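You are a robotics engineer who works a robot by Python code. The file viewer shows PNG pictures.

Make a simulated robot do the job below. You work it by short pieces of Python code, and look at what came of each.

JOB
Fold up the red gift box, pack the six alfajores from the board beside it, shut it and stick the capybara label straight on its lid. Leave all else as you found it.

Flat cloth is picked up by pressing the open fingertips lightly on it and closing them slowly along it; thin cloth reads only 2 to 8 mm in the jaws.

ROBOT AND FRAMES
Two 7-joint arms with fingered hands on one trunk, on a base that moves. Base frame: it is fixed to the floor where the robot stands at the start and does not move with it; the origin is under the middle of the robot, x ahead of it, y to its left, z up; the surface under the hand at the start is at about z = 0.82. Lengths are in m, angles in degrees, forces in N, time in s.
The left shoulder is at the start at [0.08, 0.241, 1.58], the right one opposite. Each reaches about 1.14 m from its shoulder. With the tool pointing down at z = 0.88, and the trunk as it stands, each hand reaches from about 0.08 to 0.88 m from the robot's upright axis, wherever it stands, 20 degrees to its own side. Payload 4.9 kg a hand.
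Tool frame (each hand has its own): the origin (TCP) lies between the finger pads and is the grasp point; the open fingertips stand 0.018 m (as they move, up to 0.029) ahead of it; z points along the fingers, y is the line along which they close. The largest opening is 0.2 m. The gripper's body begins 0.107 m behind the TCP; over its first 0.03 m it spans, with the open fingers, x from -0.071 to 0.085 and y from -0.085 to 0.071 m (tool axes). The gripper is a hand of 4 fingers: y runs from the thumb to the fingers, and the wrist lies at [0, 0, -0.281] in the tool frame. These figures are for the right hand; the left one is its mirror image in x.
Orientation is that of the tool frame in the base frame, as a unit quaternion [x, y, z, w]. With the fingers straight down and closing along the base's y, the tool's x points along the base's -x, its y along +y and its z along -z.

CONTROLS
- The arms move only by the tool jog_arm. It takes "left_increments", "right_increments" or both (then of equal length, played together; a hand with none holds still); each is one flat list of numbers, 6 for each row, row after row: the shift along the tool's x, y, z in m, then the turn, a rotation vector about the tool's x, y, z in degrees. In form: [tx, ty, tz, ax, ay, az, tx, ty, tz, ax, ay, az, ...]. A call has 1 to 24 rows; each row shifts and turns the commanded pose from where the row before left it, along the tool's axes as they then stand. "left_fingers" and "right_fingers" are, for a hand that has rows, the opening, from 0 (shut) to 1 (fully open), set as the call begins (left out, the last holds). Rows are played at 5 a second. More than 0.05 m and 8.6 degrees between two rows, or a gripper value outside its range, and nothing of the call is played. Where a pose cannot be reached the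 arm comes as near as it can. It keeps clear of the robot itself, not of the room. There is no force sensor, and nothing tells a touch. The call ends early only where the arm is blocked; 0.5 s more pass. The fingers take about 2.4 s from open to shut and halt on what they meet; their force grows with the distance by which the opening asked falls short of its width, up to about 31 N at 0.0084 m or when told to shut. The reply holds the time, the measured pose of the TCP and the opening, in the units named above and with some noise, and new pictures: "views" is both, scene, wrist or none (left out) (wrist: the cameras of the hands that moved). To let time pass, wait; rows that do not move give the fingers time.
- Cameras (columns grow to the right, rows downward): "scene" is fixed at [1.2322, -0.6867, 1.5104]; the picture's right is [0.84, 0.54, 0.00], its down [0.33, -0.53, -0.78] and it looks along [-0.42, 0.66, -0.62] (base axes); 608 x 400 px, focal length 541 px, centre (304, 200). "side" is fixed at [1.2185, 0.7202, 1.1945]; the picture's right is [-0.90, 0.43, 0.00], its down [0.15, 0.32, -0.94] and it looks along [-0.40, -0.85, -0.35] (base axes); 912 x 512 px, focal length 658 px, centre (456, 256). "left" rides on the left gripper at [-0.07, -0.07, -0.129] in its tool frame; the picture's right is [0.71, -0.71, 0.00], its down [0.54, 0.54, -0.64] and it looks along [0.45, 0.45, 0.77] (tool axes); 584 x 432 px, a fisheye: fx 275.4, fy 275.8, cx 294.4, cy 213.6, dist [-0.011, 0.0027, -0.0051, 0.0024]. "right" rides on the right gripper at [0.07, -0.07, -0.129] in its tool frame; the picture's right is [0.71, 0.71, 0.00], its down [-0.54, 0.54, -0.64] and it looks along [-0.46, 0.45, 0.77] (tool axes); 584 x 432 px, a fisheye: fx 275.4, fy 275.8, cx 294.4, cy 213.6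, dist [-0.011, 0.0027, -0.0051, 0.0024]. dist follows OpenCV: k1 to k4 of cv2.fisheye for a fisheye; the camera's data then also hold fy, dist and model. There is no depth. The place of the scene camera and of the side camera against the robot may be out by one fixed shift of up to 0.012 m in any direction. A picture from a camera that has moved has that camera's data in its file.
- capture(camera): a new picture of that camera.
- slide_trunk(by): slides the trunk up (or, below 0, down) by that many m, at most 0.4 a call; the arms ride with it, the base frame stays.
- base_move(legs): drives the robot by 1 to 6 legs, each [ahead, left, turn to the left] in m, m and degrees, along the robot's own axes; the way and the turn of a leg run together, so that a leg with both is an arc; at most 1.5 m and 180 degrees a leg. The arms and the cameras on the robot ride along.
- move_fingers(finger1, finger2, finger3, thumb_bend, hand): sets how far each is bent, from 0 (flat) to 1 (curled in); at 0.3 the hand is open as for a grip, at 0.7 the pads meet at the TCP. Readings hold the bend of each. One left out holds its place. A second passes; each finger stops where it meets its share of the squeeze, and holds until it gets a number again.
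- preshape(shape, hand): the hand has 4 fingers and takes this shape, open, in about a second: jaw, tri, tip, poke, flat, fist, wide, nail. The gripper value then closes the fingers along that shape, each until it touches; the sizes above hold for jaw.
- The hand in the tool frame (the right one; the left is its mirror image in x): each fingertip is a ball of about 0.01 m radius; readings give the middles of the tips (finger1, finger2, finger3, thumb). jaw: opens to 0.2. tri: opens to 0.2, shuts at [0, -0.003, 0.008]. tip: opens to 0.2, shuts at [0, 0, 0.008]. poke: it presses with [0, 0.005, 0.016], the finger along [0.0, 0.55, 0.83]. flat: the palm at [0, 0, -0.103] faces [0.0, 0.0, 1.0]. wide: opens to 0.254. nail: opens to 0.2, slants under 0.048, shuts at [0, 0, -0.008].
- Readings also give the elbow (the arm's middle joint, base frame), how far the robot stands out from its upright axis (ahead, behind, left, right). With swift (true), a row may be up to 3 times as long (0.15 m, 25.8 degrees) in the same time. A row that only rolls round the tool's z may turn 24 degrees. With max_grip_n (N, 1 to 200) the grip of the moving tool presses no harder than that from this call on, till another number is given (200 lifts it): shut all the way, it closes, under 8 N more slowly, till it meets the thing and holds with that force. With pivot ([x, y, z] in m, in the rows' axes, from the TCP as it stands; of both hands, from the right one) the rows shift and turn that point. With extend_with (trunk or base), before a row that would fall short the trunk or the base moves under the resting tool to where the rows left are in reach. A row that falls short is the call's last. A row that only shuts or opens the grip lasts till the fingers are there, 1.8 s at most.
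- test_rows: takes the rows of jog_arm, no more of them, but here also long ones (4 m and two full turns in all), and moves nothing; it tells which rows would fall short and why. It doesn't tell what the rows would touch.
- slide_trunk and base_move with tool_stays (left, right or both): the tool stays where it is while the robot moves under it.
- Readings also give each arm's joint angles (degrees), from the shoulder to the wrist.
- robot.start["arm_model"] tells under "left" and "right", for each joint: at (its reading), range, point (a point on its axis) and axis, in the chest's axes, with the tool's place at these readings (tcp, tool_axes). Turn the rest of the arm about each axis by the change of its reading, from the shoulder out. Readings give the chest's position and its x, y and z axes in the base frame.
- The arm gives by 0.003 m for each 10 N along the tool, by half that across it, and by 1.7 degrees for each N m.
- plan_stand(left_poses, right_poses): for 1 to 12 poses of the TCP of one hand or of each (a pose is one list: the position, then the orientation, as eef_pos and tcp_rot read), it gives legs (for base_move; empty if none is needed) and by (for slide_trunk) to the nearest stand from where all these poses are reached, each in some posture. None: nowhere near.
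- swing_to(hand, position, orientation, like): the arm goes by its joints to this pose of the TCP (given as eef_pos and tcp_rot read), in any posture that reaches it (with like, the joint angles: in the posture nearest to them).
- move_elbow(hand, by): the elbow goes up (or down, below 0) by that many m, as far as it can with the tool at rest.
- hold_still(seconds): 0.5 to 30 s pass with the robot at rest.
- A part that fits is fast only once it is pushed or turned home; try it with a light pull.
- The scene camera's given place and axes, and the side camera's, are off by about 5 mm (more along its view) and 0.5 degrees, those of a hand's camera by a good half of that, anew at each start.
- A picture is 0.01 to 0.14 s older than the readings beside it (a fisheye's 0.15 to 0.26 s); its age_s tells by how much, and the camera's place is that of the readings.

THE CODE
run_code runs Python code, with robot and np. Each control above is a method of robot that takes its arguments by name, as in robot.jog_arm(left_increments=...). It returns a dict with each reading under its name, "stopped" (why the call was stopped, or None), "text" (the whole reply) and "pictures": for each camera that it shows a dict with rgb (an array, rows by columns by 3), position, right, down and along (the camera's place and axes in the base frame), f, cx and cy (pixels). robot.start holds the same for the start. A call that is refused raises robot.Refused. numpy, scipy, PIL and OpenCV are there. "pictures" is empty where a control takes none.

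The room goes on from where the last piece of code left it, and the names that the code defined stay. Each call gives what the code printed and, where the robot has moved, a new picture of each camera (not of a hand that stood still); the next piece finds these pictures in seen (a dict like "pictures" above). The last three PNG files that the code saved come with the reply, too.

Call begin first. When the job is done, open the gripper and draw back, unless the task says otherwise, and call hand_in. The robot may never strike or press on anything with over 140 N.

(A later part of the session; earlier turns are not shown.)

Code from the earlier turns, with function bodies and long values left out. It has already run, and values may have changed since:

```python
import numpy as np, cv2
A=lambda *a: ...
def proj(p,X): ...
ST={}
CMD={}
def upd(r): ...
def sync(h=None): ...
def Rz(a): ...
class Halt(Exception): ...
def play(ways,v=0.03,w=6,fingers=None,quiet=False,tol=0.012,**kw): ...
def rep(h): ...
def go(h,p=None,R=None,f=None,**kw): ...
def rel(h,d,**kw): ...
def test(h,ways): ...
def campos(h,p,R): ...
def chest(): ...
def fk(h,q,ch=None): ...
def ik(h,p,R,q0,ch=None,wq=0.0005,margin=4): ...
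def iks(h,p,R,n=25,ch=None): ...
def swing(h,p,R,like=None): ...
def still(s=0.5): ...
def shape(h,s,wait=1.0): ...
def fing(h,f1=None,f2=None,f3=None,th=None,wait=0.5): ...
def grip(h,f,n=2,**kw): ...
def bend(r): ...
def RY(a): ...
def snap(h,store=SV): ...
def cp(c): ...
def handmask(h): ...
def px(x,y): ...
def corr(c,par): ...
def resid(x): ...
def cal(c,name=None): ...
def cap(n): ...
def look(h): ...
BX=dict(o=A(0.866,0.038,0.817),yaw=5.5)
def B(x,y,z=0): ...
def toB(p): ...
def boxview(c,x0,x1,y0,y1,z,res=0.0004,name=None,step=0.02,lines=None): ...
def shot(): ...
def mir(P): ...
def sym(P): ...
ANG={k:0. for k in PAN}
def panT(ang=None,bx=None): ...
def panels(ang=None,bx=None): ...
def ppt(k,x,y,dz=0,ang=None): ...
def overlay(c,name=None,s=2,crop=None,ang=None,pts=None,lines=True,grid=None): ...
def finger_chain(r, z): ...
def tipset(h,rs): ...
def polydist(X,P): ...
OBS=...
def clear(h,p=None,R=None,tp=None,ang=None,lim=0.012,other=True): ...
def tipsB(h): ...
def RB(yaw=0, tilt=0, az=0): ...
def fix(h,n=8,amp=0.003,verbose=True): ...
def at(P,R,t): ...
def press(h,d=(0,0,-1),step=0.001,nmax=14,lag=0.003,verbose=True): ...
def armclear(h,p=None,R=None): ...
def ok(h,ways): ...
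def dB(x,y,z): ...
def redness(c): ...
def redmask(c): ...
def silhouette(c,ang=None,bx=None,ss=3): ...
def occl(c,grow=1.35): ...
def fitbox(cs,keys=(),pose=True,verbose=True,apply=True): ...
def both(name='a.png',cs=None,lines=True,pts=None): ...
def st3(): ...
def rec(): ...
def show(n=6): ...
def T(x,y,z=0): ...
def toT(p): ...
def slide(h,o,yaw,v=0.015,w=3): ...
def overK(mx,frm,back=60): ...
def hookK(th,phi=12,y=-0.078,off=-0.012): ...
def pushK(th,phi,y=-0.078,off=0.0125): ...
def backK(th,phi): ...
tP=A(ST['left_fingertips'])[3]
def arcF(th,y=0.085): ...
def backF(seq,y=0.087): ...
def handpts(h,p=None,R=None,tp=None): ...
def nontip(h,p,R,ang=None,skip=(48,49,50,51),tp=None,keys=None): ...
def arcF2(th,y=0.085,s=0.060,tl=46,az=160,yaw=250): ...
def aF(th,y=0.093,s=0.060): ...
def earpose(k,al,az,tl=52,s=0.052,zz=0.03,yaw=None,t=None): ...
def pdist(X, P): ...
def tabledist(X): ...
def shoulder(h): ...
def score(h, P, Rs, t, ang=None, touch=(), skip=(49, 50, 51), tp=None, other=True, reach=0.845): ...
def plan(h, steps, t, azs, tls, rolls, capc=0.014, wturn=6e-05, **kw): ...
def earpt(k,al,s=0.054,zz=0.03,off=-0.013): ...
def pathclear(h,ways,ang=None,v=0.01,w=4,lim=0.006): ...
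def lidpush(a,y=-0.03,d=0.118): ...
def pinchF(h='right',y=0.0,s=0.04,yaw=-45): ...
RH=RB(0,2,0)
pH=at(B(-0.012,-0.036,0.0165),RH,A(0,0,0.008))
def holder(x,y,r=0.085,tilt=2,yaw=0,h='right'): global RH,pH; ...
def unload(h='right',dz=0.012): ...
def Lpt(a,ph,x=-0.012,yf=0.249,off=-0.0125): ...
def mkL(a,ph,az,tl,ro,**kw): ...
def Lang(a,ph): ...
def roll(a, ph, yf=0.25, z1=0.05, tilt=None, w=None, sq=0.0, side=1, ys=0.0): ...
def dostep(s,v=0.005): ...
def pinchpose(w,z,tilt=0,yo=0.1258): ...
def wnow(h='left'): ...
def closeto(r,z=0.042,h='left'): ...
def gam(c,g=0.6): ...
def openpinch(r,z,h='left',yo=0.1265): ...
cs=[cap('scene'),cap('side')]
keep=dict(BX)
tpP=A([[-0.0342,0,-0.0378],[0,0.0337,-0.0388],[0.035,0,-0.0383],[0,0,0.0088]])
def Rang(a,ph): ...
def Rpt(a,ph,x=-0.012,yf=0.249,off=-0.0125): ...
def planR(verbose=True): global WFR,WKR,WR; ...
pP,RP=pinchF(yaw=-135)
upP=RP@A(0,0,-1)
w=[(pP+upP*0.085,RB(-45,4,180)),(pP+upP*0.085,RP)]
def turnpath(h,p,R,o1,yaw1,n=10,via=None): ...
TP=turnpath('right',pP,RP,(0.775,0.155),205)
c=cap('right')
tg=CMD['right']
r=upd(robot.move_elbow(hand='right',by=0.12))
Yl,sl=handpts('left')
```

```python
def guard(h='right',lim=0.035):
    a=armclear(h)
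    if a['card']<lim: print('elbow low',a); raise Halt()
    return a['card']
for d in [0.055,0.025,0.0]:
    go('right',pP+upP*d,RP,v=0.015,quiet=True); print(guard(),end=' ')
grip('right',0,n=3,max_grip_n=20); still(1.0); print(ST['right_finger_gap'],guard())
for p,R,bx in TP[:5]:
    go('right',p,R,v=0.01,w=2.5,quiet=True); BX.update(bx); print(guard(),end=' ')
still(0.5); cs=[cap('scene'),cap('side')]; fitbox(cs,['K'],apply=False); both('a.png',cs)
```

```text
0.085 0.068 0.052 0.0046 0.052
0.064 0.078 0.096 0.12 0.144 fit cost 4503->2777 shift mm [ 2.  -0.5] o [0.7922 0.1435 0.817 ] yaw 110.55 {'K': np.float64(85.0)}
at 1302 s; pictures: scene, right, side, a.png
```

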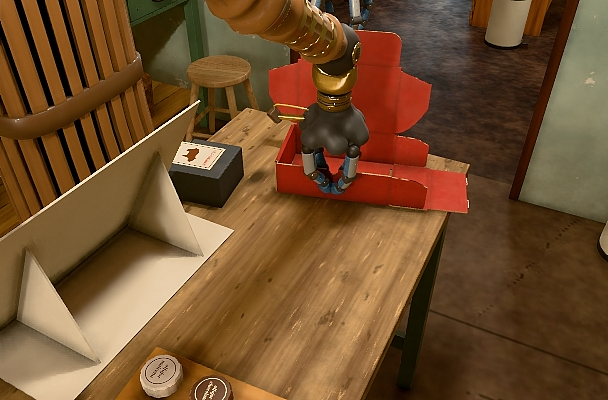

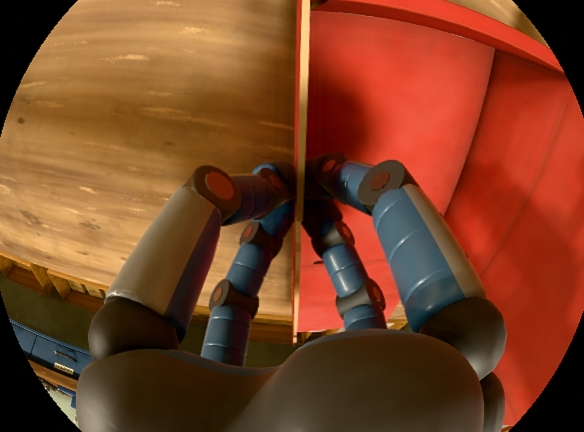

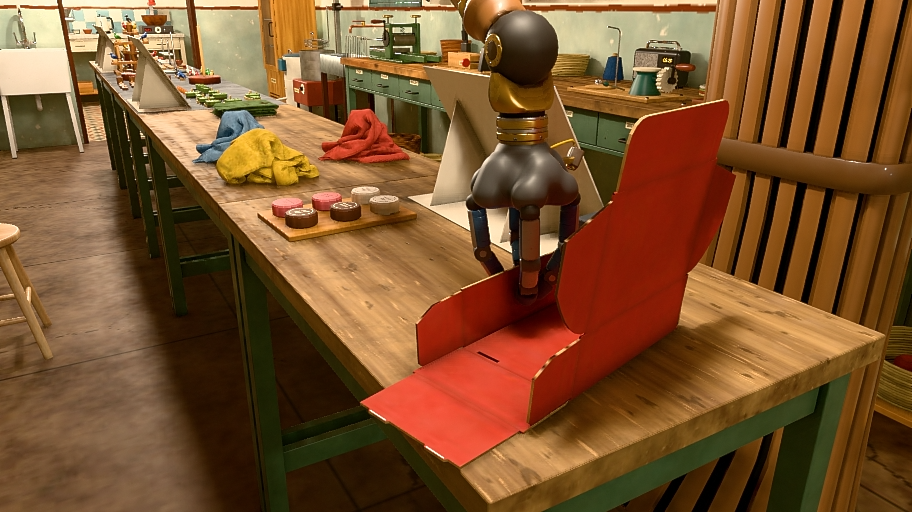

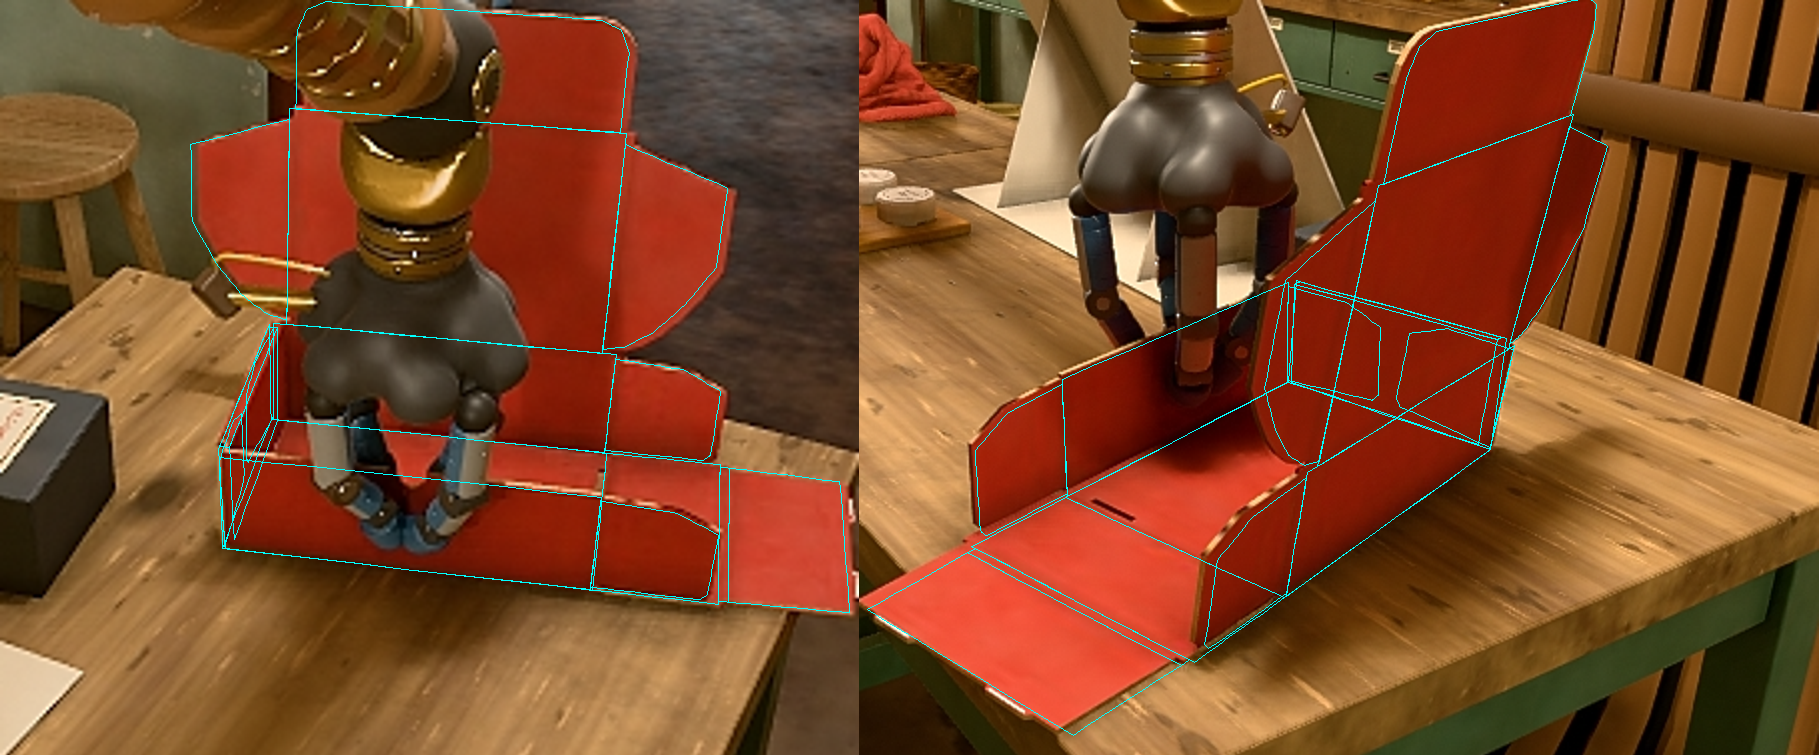

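```python
for p,R,bx in TP[5:]:
    go('right',p,R,v=0.01,w=2.5,quiet=True); BX.update(bx); print(guard(),end=' ')
still(0.5); grip('right',0.28,n=3,max_grip_n=200); still(0.5)
go('right',CMD['right'][0]+A(0,0,0.085),v=0.02); still(0.5)
cs=[cap('scene'),cap('side')]; fitbox(cs,['K','lid','F','DR']); both('a.png',cs); c=cap('right'); overlay(c,'b.png',2)
```

```text
0.167 0.188 0.203 0.211 0.218 right t 1317.1 p [0.8459 0.1886 0.9527] err mm [0.3 0.7 1.3] rot 0.4 gap 0.0567 q [-4.3, 75.4, -119.7, 75.8, 85.0, -59.5, -69.8]
fit cost 4632->3747 shift mm [-1.  1.] o [0.774 0.156 0.817] yaw 205.15 {'K': np.float64(85.5), 'lid': np.float64(0.0), 'F': np.float64(85.0), 'DR': np.float64(1.0)}
at 1318 s; pictures: scene, right, side, a.png, b.png
```

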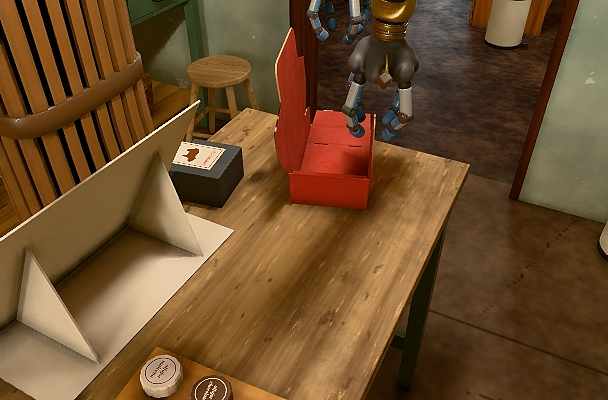

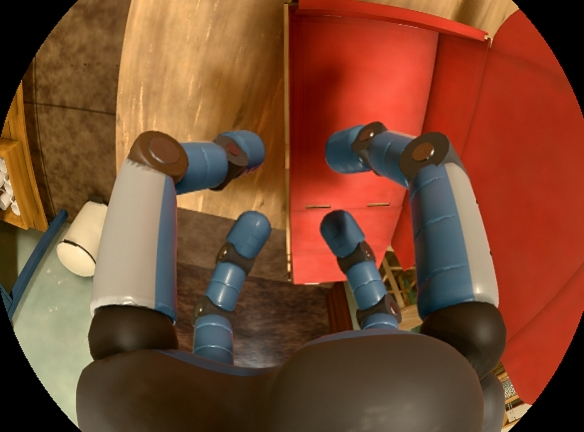

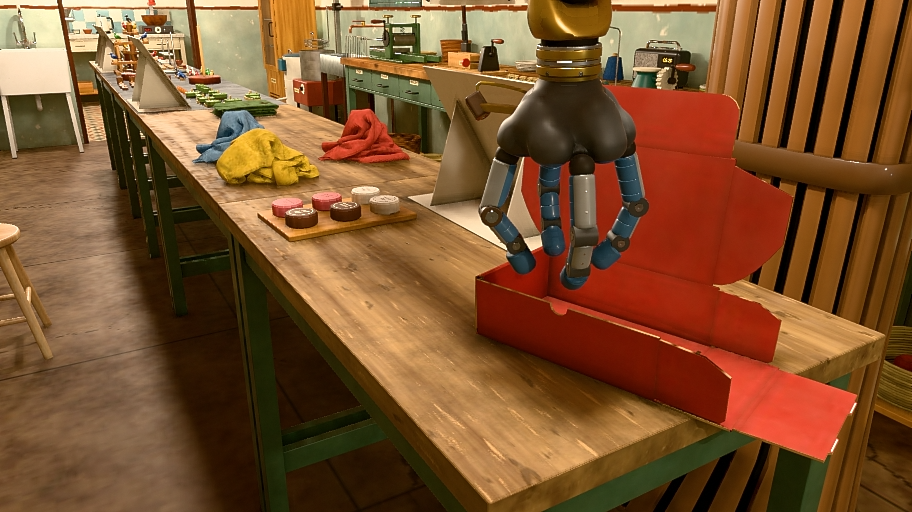

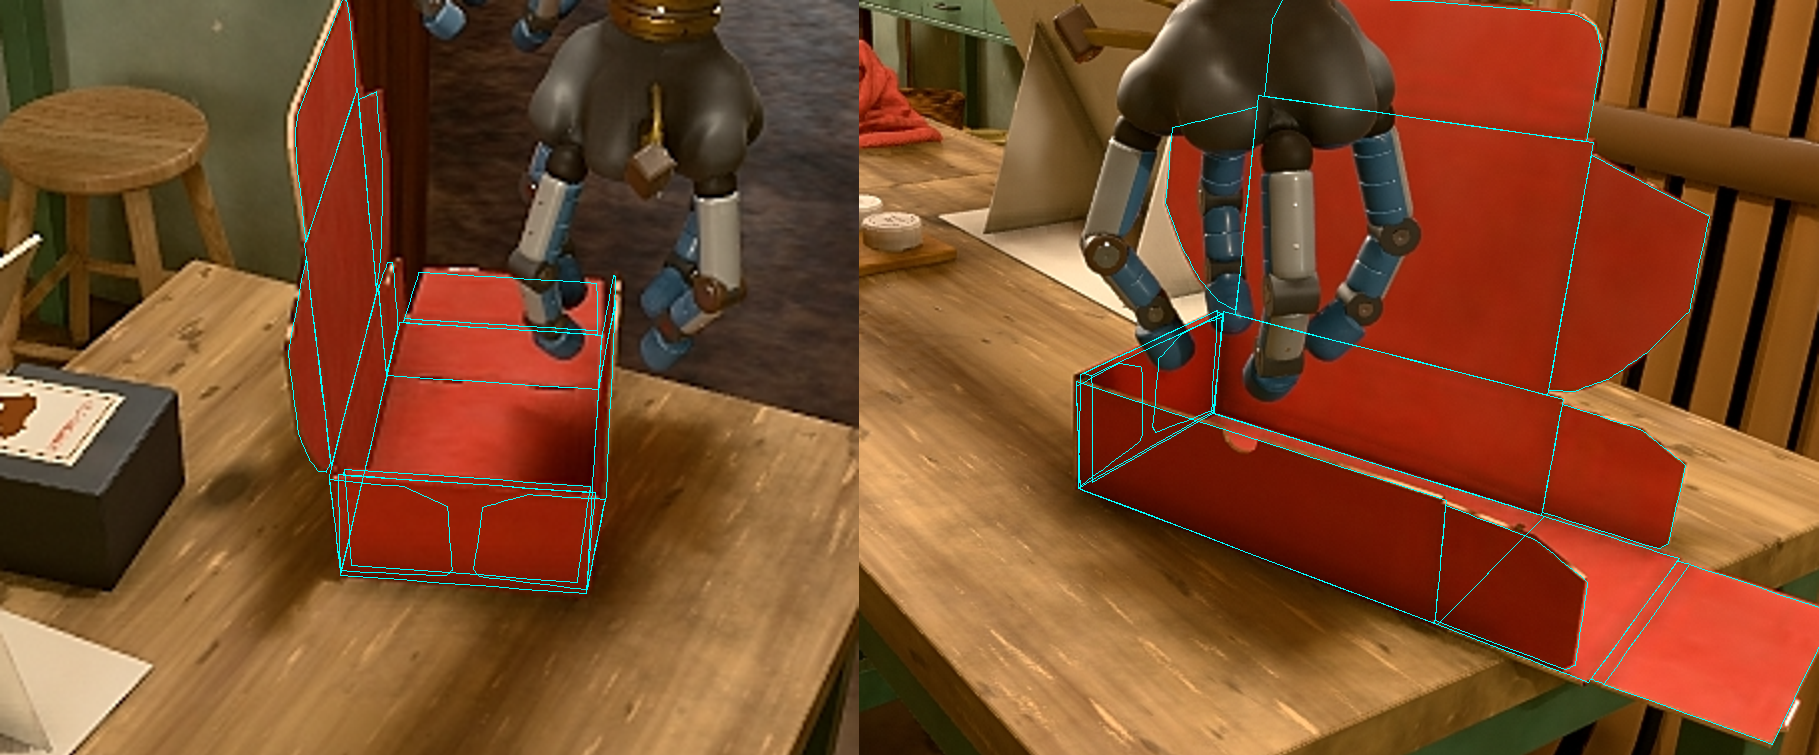

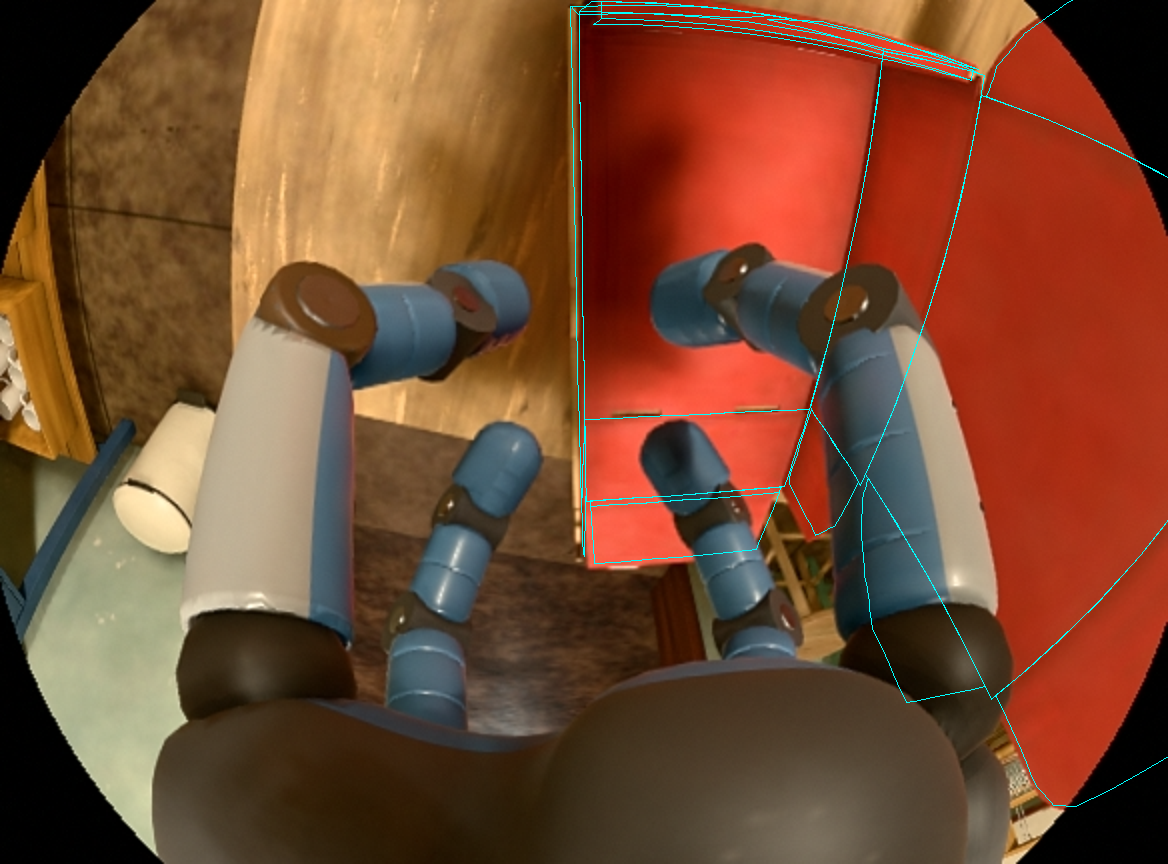

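```python
shape('left','poke',wait=0)
holder(-0.016,0.008,tilt=0,yaw=205)
tpH=tipset('right',[(0.0,-0.002),0.07,(0.137,-0.012),0.07])
print(clear('right',pH,RH,tp=tpH,ang={'FR':122},other=False),armclear('right',pH,RH))
ok('right',[(pH+A(0,0,0.10),RH),(pH,RH)])
go('right',pH+A(0,0,0.10),RH,v=0.02,w=6,quiet=True)
fing('right',f1=0.76,f2=bend(0.07),f3=0.0,th=bend(0.07),wait=1.5); print(ST['right_fingertips'])
fix('right',n=6,amp=0.002)
print(pathclear('right',[(pH+A(0,0,0.005),RH)],lim=0.01))
oth=handpts('right',pH,RH); als=[-15,0,15,30,45,60,75,90,102,112,122]
kw=dict(tp=tpP,other=oth,capc=0.013,reach=0.845)
WFR=plan('left',[(earpt('FR',a,s=np.interp(a,[0,45],[0.06,0.054]),zz=0.025),{'FR':max(a,0)},('FR',)) for a in als],tP,range(220,301,10),[42,50,58,66],[-5,10,25,40],**kw)
R0=WFR[0][1]; Rv=RB(250+90+25,50,250)
via=[(at(B(-0.0,-0.30,0.09),Rv,tP),Rv),(at(B(-0.105,-0.23,0.05),Rv,tP),Rv)]
print(pathclear('left',via+[WFR[0]],lim=0.01)); test('left',via+WFR)
for (p,R),a in zip(WFR,als): print(a,clear('left',p,R,ang={'FR':max(a,0)},lim=0.008,other=oth))
```

```text
{'base': (3.5, 25), 'FL': (11.6, 44), 'L': (11.8, 44), 'Lr': (5.8, 44), 'Li': (5.8, 44), 'table': (5.0, 25)} {'q': [-3.0, 64.0, -123.0, 74.0, 69.0, -54.0, -43.0], 'e': np.float64(0.0), 'card': 0.163, 'elbow': [0.8, -0.17, 1.38]}
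[[-0.0033, 0.0006, -0.0015], [-0.0001, 0.0705, 0.0077], [-0.1388, -0.0001, -0.0099], [-0.0009, -0.0701, 0.0074]]
fix right [1.  1.  0.8] [ 0.31 -0.4   0.41] sd [0.5 0.8 1.1] [0.09 0.13 0.15]
{'Lr': (5.9, 9, 10), 'Li': (5.9, 9, 10), 'base': (8.8, 9, 10)}
0 (230, 50, -5) 13.9 | 1 (230, 50, -5) 11.3 | 2 (230, 50, -5) 12.4 | 3 (230, 50, -5) 12.7 | 4 (240, 50, -5) 12.9 | 5 (250, 50, -5) 13.7 | 6 (260, 50, -5) 14.6 | 7 (260, 58, 10) 13.2 | 8 (260, 58, 10) 10.5 | 9 (260, 66, 25) 9.2 | 10 (270, 66, 25) 8.8 | 
{}
left hand would fall short: row 3, 4, 5 (row 3: joint 1 at its end (1 is at the shoulder); short by 0.036 m and 23.0 degrees; another posture of the arm reaches the last pose; with extend_with the robot looks for a place from which the rows are in reach)
left fingertips at the last pose, as now bent (base frame): [[0.712, 0.273, 0.879], [0.755, 0.287, 0.895], [0.763, 0.309, 0.853], [0.755, 0.253, 0.847]]
-15 {}
0 {'FR': (1.7, 51)}
15 {'FR': (1.8, 51)}
30 {'FR': (2.0, 51)}
45 {'FR': (2.0, 51)}
60 {'FR': (2.1, 51)}
75 {'FR': (2.1, 51)}
90 {'FR': (2.2, 51)}
102 {'FR': (2.2, 51), 'hand': 40.3}
112 {'FR': (2.3, 51), 'table': (7.3, 31), 'hand': 33.1}
122 {'FR': (2.3, 51), 'table': (7.1, 31), 'hand': 19.9}
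at 1330 s; pictures: scene, right, left, side
```

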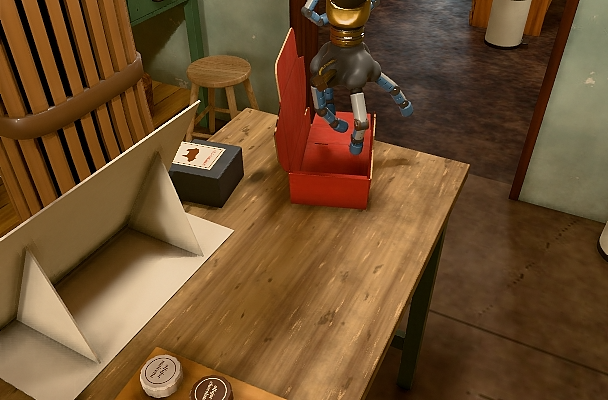

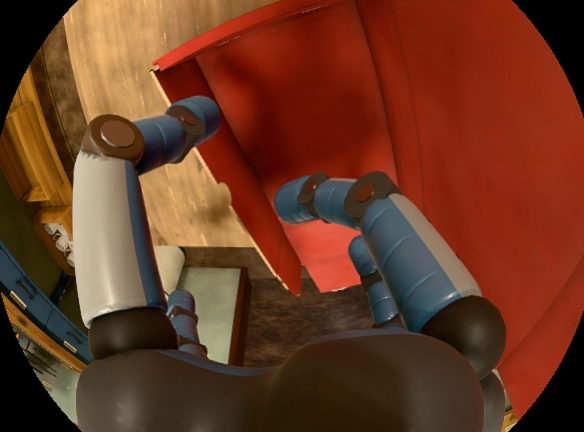

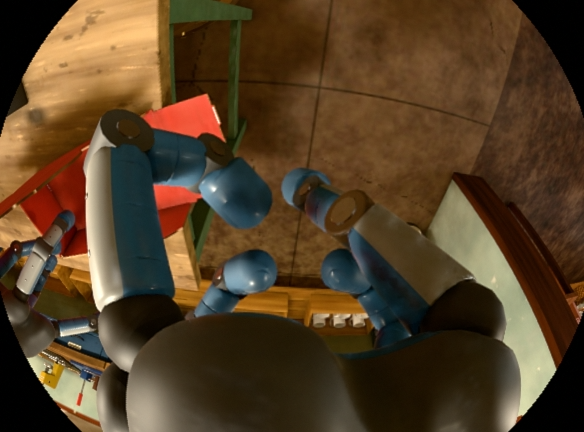

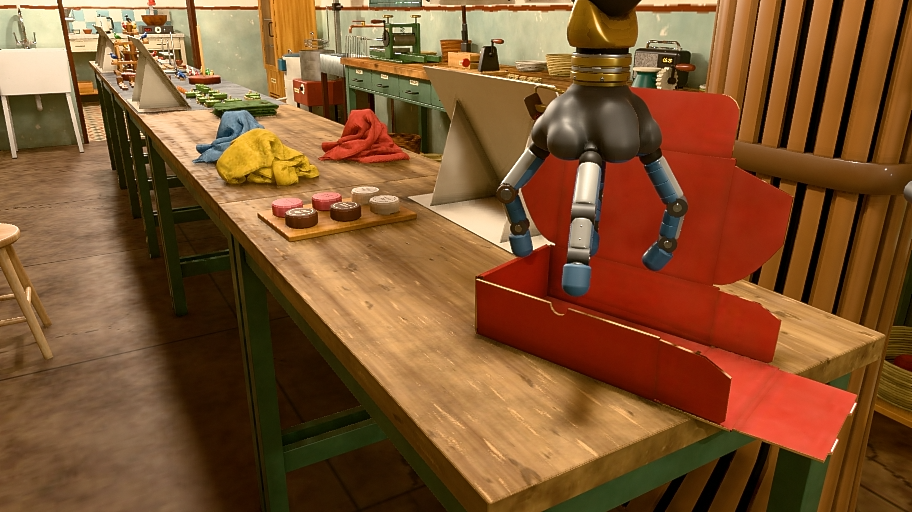

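```python
pv=at(B(-0.0,-0.34,0.12),Rv,tP); print(pv,CMD['left'][0])
swing('left',pv,Rv,like=[15,10,30,80,35,-105,-110])
go('left',pv,Rv,quiet=True); fix('left',n=6,amp=0.002)
test('left',via+WFR)
```

```text
[0.629  0.4701 0.9431] [0.6027 0.4786 1.003 ]
None
left t 1333.1 p [0.6298 0.4692 0.9432] err mm [0. 0. 0.] rot 0.0 gap 0.0001 q [-68.8, -46.9, 73.2, 82.4, 94.5, -90.3, -88.3]
elbow [0.2558, 0.5144, 1.2775]
fix left [-0.9  1.   0.2] [ 0.04 -0.11 -0.02] sd [0.4 0.6 0.9] [0.1  0.15 0.17]
left hand would fall short: row 3, 4, 5 (row 3: joint 1 at its end (1 is at the shoulder); short by 0.035 m and 23.0 degrees; another posture of the arm reaches the last pose; with extend_with the robot looks for a place from which the rows are in reach)
left fingertips at the last pose, as now bent (base frame): [[0.712, 0.273, 0.88], [0.756, 0.287, 0.896], [0.763, 0.309, 0.854], [0.756, 0.253, 0.849]]
at 1341 s; pictures: scene, left, side
```

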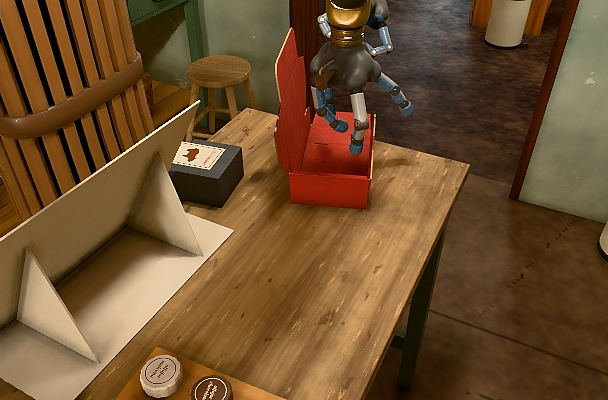

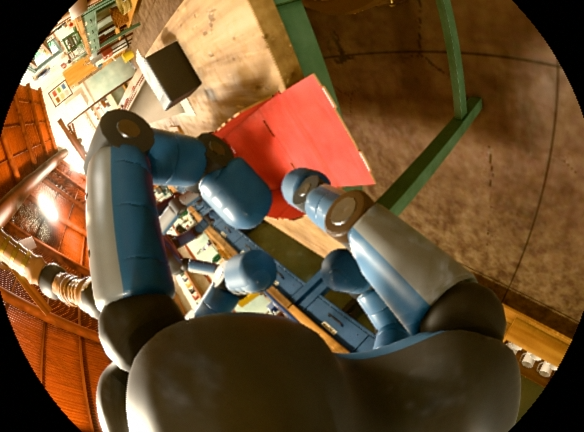

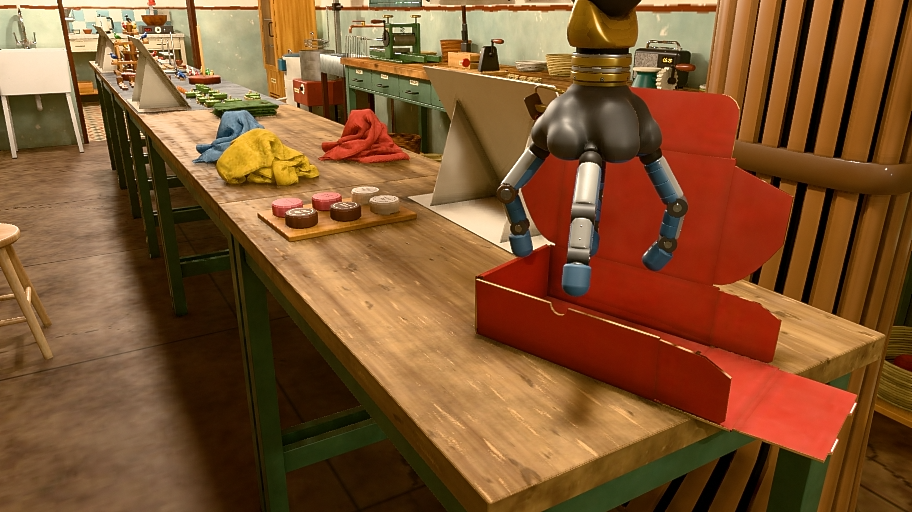

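```python
pv=at(B(-0.10,-0.27,0.11),Rv,tP); print(pv,clear('left',pv,Rv,lim=0.04))
sol=iks('left',pv,Rv,n=40); seen_=[]
for q in sorted(sol,key=lambda q:q[0]):
    if all(np.abs(q-s).max()>15 for s in seen_): seen_.append(q); print(q.round(0))
q,e=ik('left',*WFR[0],[10,25,30,55,25,-105,-130]); print(q.round(0),e)
```

```text
[0.7493 0.4492 0.9331] {}
[-96. -62.  60.  71. -56.  68.  88.]
[ -91.  -31.  106.   71.   76. -101.  -87.]
[-90. -48.  78.  71. 102. -82. -86.]
[   3.   56.  113.   71.  -61. -111. -154.]
[  3.  56. 113.  71. 119. 111.  26.]
[ 17.  74. 140.  71.  87.  88.  21.]
[  71.   76. -143.   71.  -21.   55.   70.]
[  71.   76. -143.   71.  159.  -55. -110.]
[  79.   22.  -51.   71. -119.  111.   89.]
[  79.   22.  -51.   71.   61. -111.  -91.]
[  80.   67. -128.   71.  -44.   62.   83.]
[  88.   28.  -69.   71.   71. -104.  -87.]
[  27.   25.    6.   46.   28. -111. -146.] 4.226529112870951e-06
at 1341 s; pictures: none, as the robot has not moved
```

```python
Rs2=RB(280+90+0,40,280); ps=A(0.76,0.55,0.93)
q,e=ik('left',ps,Rs2,[30,10,10,75,30,-100,-120]); print(q.round(0),e,clear('left',ps,Rs2,lim=0.1,other=False))
if e<0.002:
    go('left',CMD['left'][0]+A(0,0.08,0.02),v=0.03,quiet=True)
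    swing('left',ps,Rs2,like=q); go('left',ps,Rs2,quiet=True); fix('left',n=6,amp=0.002)
    Rv=RB(250+90+5,48,250)
    via=[(at(B(-0.108,-0.23,0.045),Rv,tP),Rv)]
    print(pathclear('left',via+[WFR[0]],lim=0.01)); test('left',via+WFR)
```

```text
[  39.   14.   18.   79.   33. -109. -110.] 2.522311484009413e-07 {'table': (95.3, 51)}
None
left t 1350.3 p [0.7606 0.5501 0.9292] err mm [0. 0. 0.] rot 0.0 gap 0.0001 q [38.8, 14.2, 19.1, 79.7, 32.6, -110.0, -110.5]
elbow [0.4647, 0.3248, 1.1677]
fix left [-0.5 -0.4  0.7] [-0.03  0.   -0.06] sd [0.4 1.1 1.4] [0.16 0.14 0.16]
{}
every row is in reach
left fingertips at the last pose, as now bent (base frame): [[0.712, 0.273, 0.881], [0.755, 0.287, 0.896], [0.763, 0.31, 0.854], [0.755, 0.253, 0.849]]
at 1358 s; pictures: scene, left, side
```

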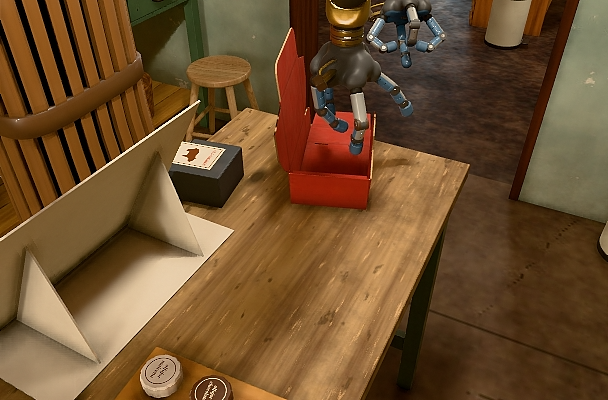

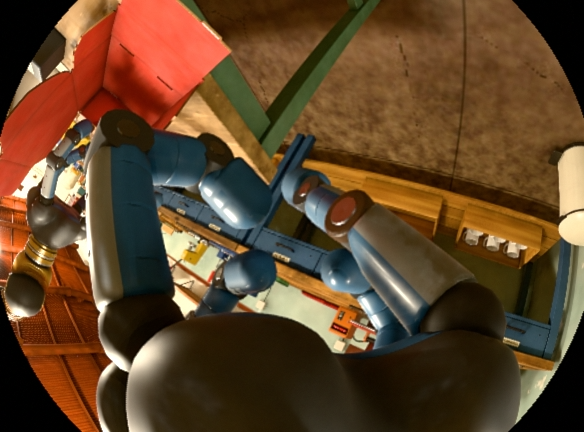

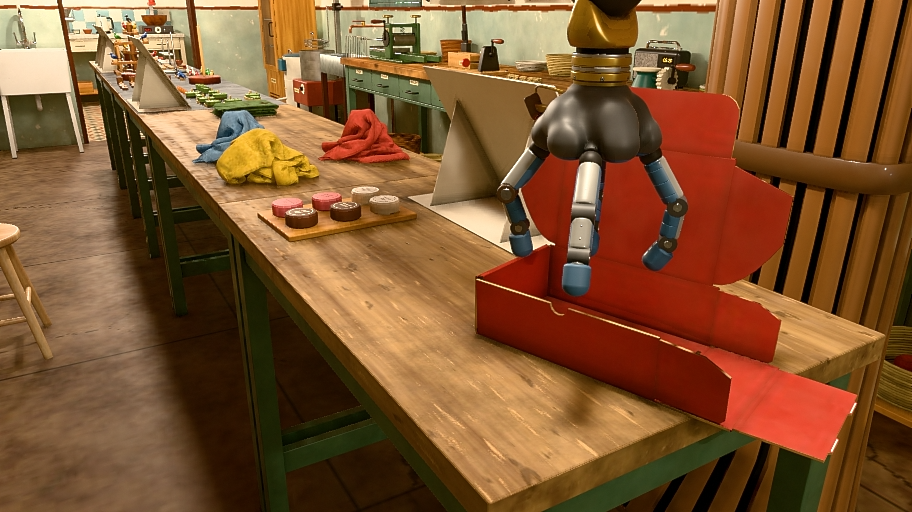

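```python
go('right',pH+A(0,0,0.02),v=0.015,quiet=True); go('right',pH+A(0,0,0.003),v=0.005,quiet=True); press('right',step=0.0015,nmax=9,lag=0.006); guard()
play({'left':via+[WFR[0]]},v=0.015,w=4,quiet=True)
play({'left':WFR[1:5]},v=0.004,w=3); still(0.5)
ANG['FR']=45; cs=[cap('scene'),cap('side')]; fitbox(cs,['F','FR']); both('a.png',cs); print(tipsB('right').round(1).tolist())
```

```text
right lags [0.5 1.2 3.1 4.4 6.1 3.7 5.9 5.7] tips [[-18.9, 2.1, 22.7], [12.8, -57.8, 15.7], [-141.9, -54.6, 31.6], [-59.9, 97.2, 17.8]]
left t 1377.7 p [0.7483 0.3275 0.8537] err mm [-1.1 -0.4  1.7] rot 0.2 gap 0.0001 q [31.8, 10.0, 2.2, 68.7, 36.1, -113.6, -135.4]
fit cost 2087->1769 shift mm [ 1. -2.] o [0.775 0.154 0.817] yaw 205.00 {'F': np.float64(86.5), 'FR': np.float64(45.0)}
[[-18.6, 0.1, 24.4], [13.8, -59.6, 16.5], [-141.6, -56.7, 33.2], [-59.7, 95.9, 19.0]]
at 1378 s; pictures: scene, right, left, side, a.png
```

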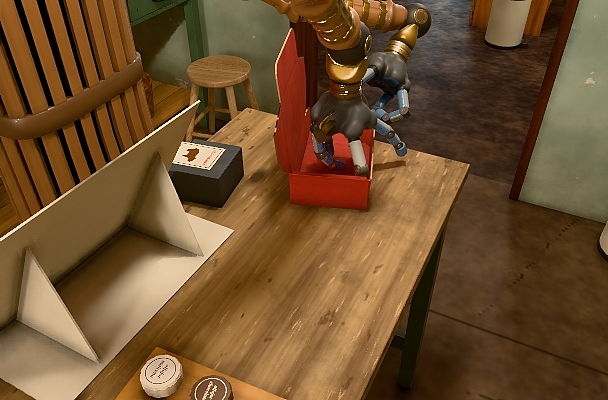

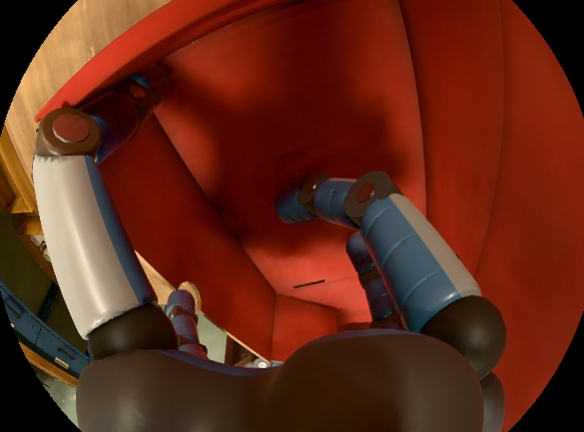

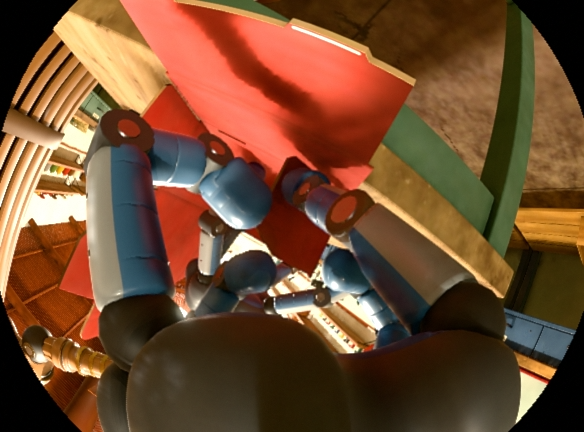

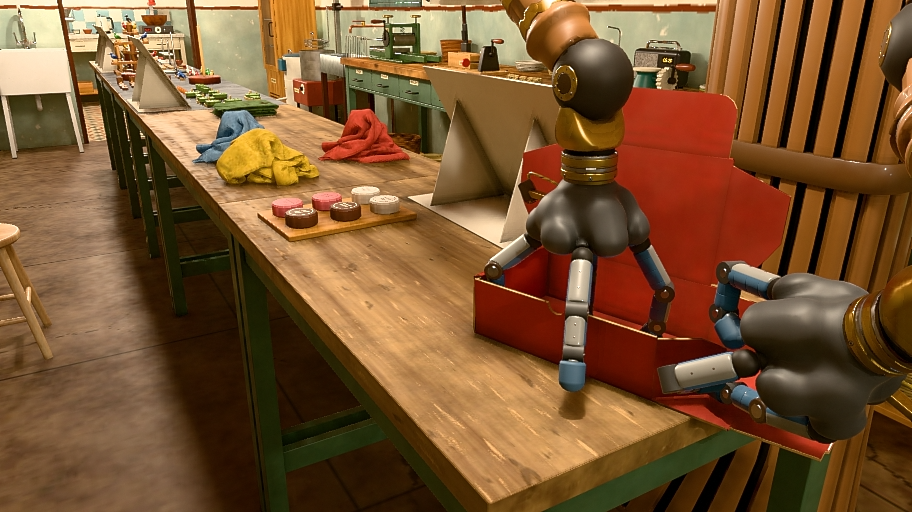

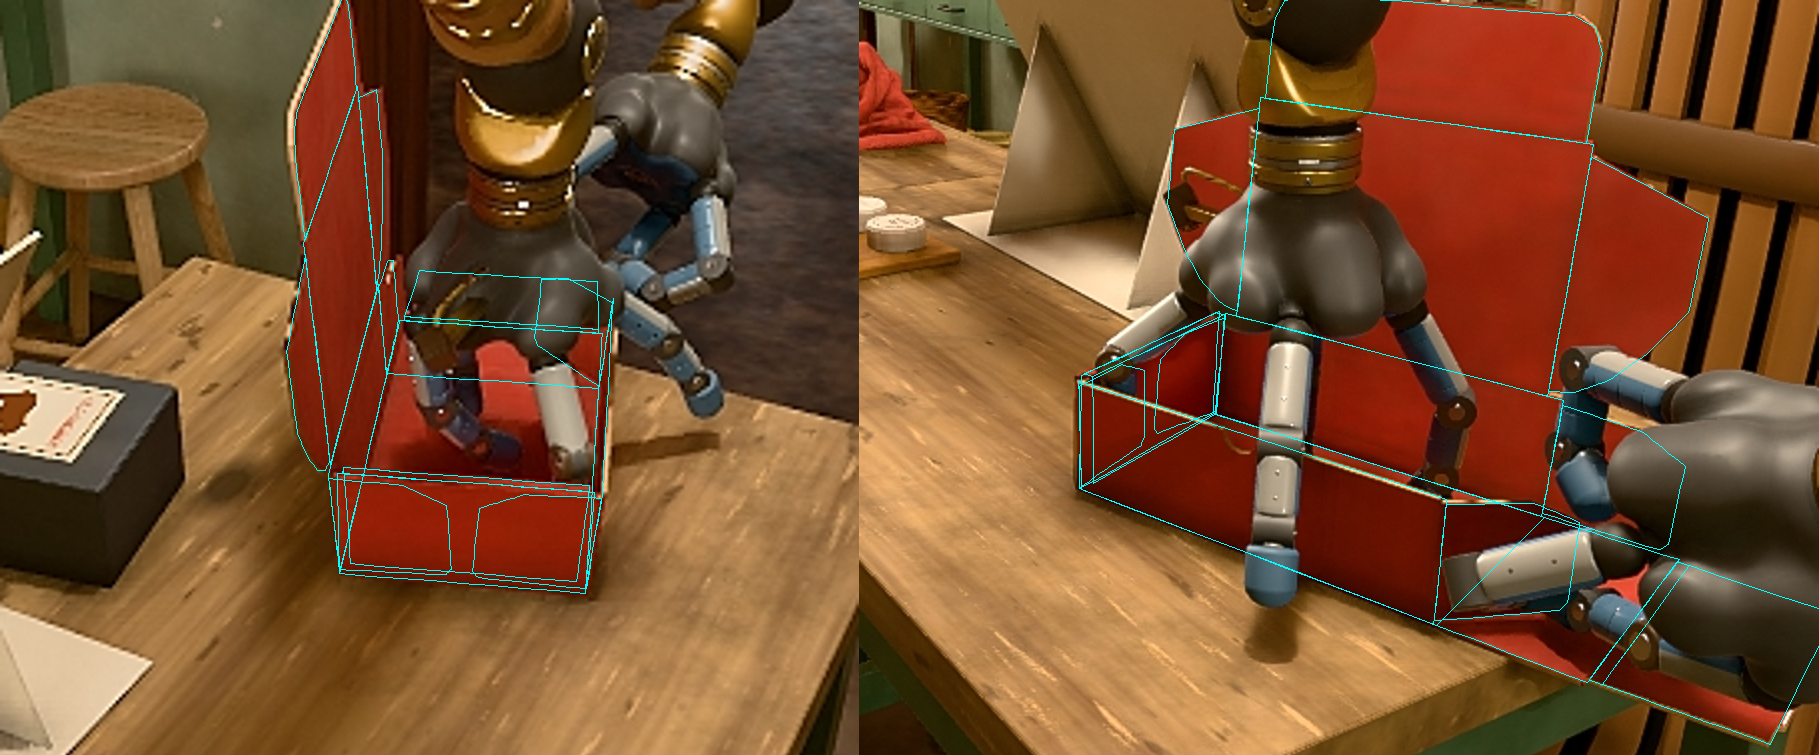

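```python
def rebase(W,old):
    G=Rz(BX['yaw']-old['yaw']); return [(BX['o']+G@(p-old['o']),G@R) for p,R in W]
W=rebase(WFR,dict(o=A(0.774,0.156,0.817),yaw=205.15))
ok('left',W[5:]); play({'left':W[5:]},v=0.004,w=3); still(1.0)
ANG['FR']=120; c=cap('side'); u,v=proj(c,B(-0.02,-0.1,0.04)).astype(int); overlay(c,'b.png',4,(u-110,v-90,u+110,v+80))
play({'left':W[::-1][1:5]},v=0.006,w=3,quiet=True); rel('left',dB(0,-0.05,0.02),v=0.01,quiet=True); still(1.0)
ANG['FR']=88; cs=[cap('scene'),cap('side')]; fitbox(cs,['F','K']); both('a.png',cs); print(tipsB('right').round(1).tolist())
```

```text
left t 1385.6 p [0.7532 0.2594 0.8518] err mm [-0.2  1.6 -0.3] rot 0.2 gap 0.0001 q [32.4, -3.5, 6.3, 74.3, 61.1, -98.9, -90.7]
fit cost 2005->1994 shift mm [0. 0.] o [0.775 0.154 0.817] yaw 205.15 {'F': np.float64(86.5), 'K': np.float64(85.5)}
[[-18.6, 0.3, 24.5], [13.6, -59.5, 16.6], [-141.8, -56.2, 33.3], [-59.8, 96.5, 20.0]]
at 1393 s; pictures: scene, left, side, b.png, a.png
```

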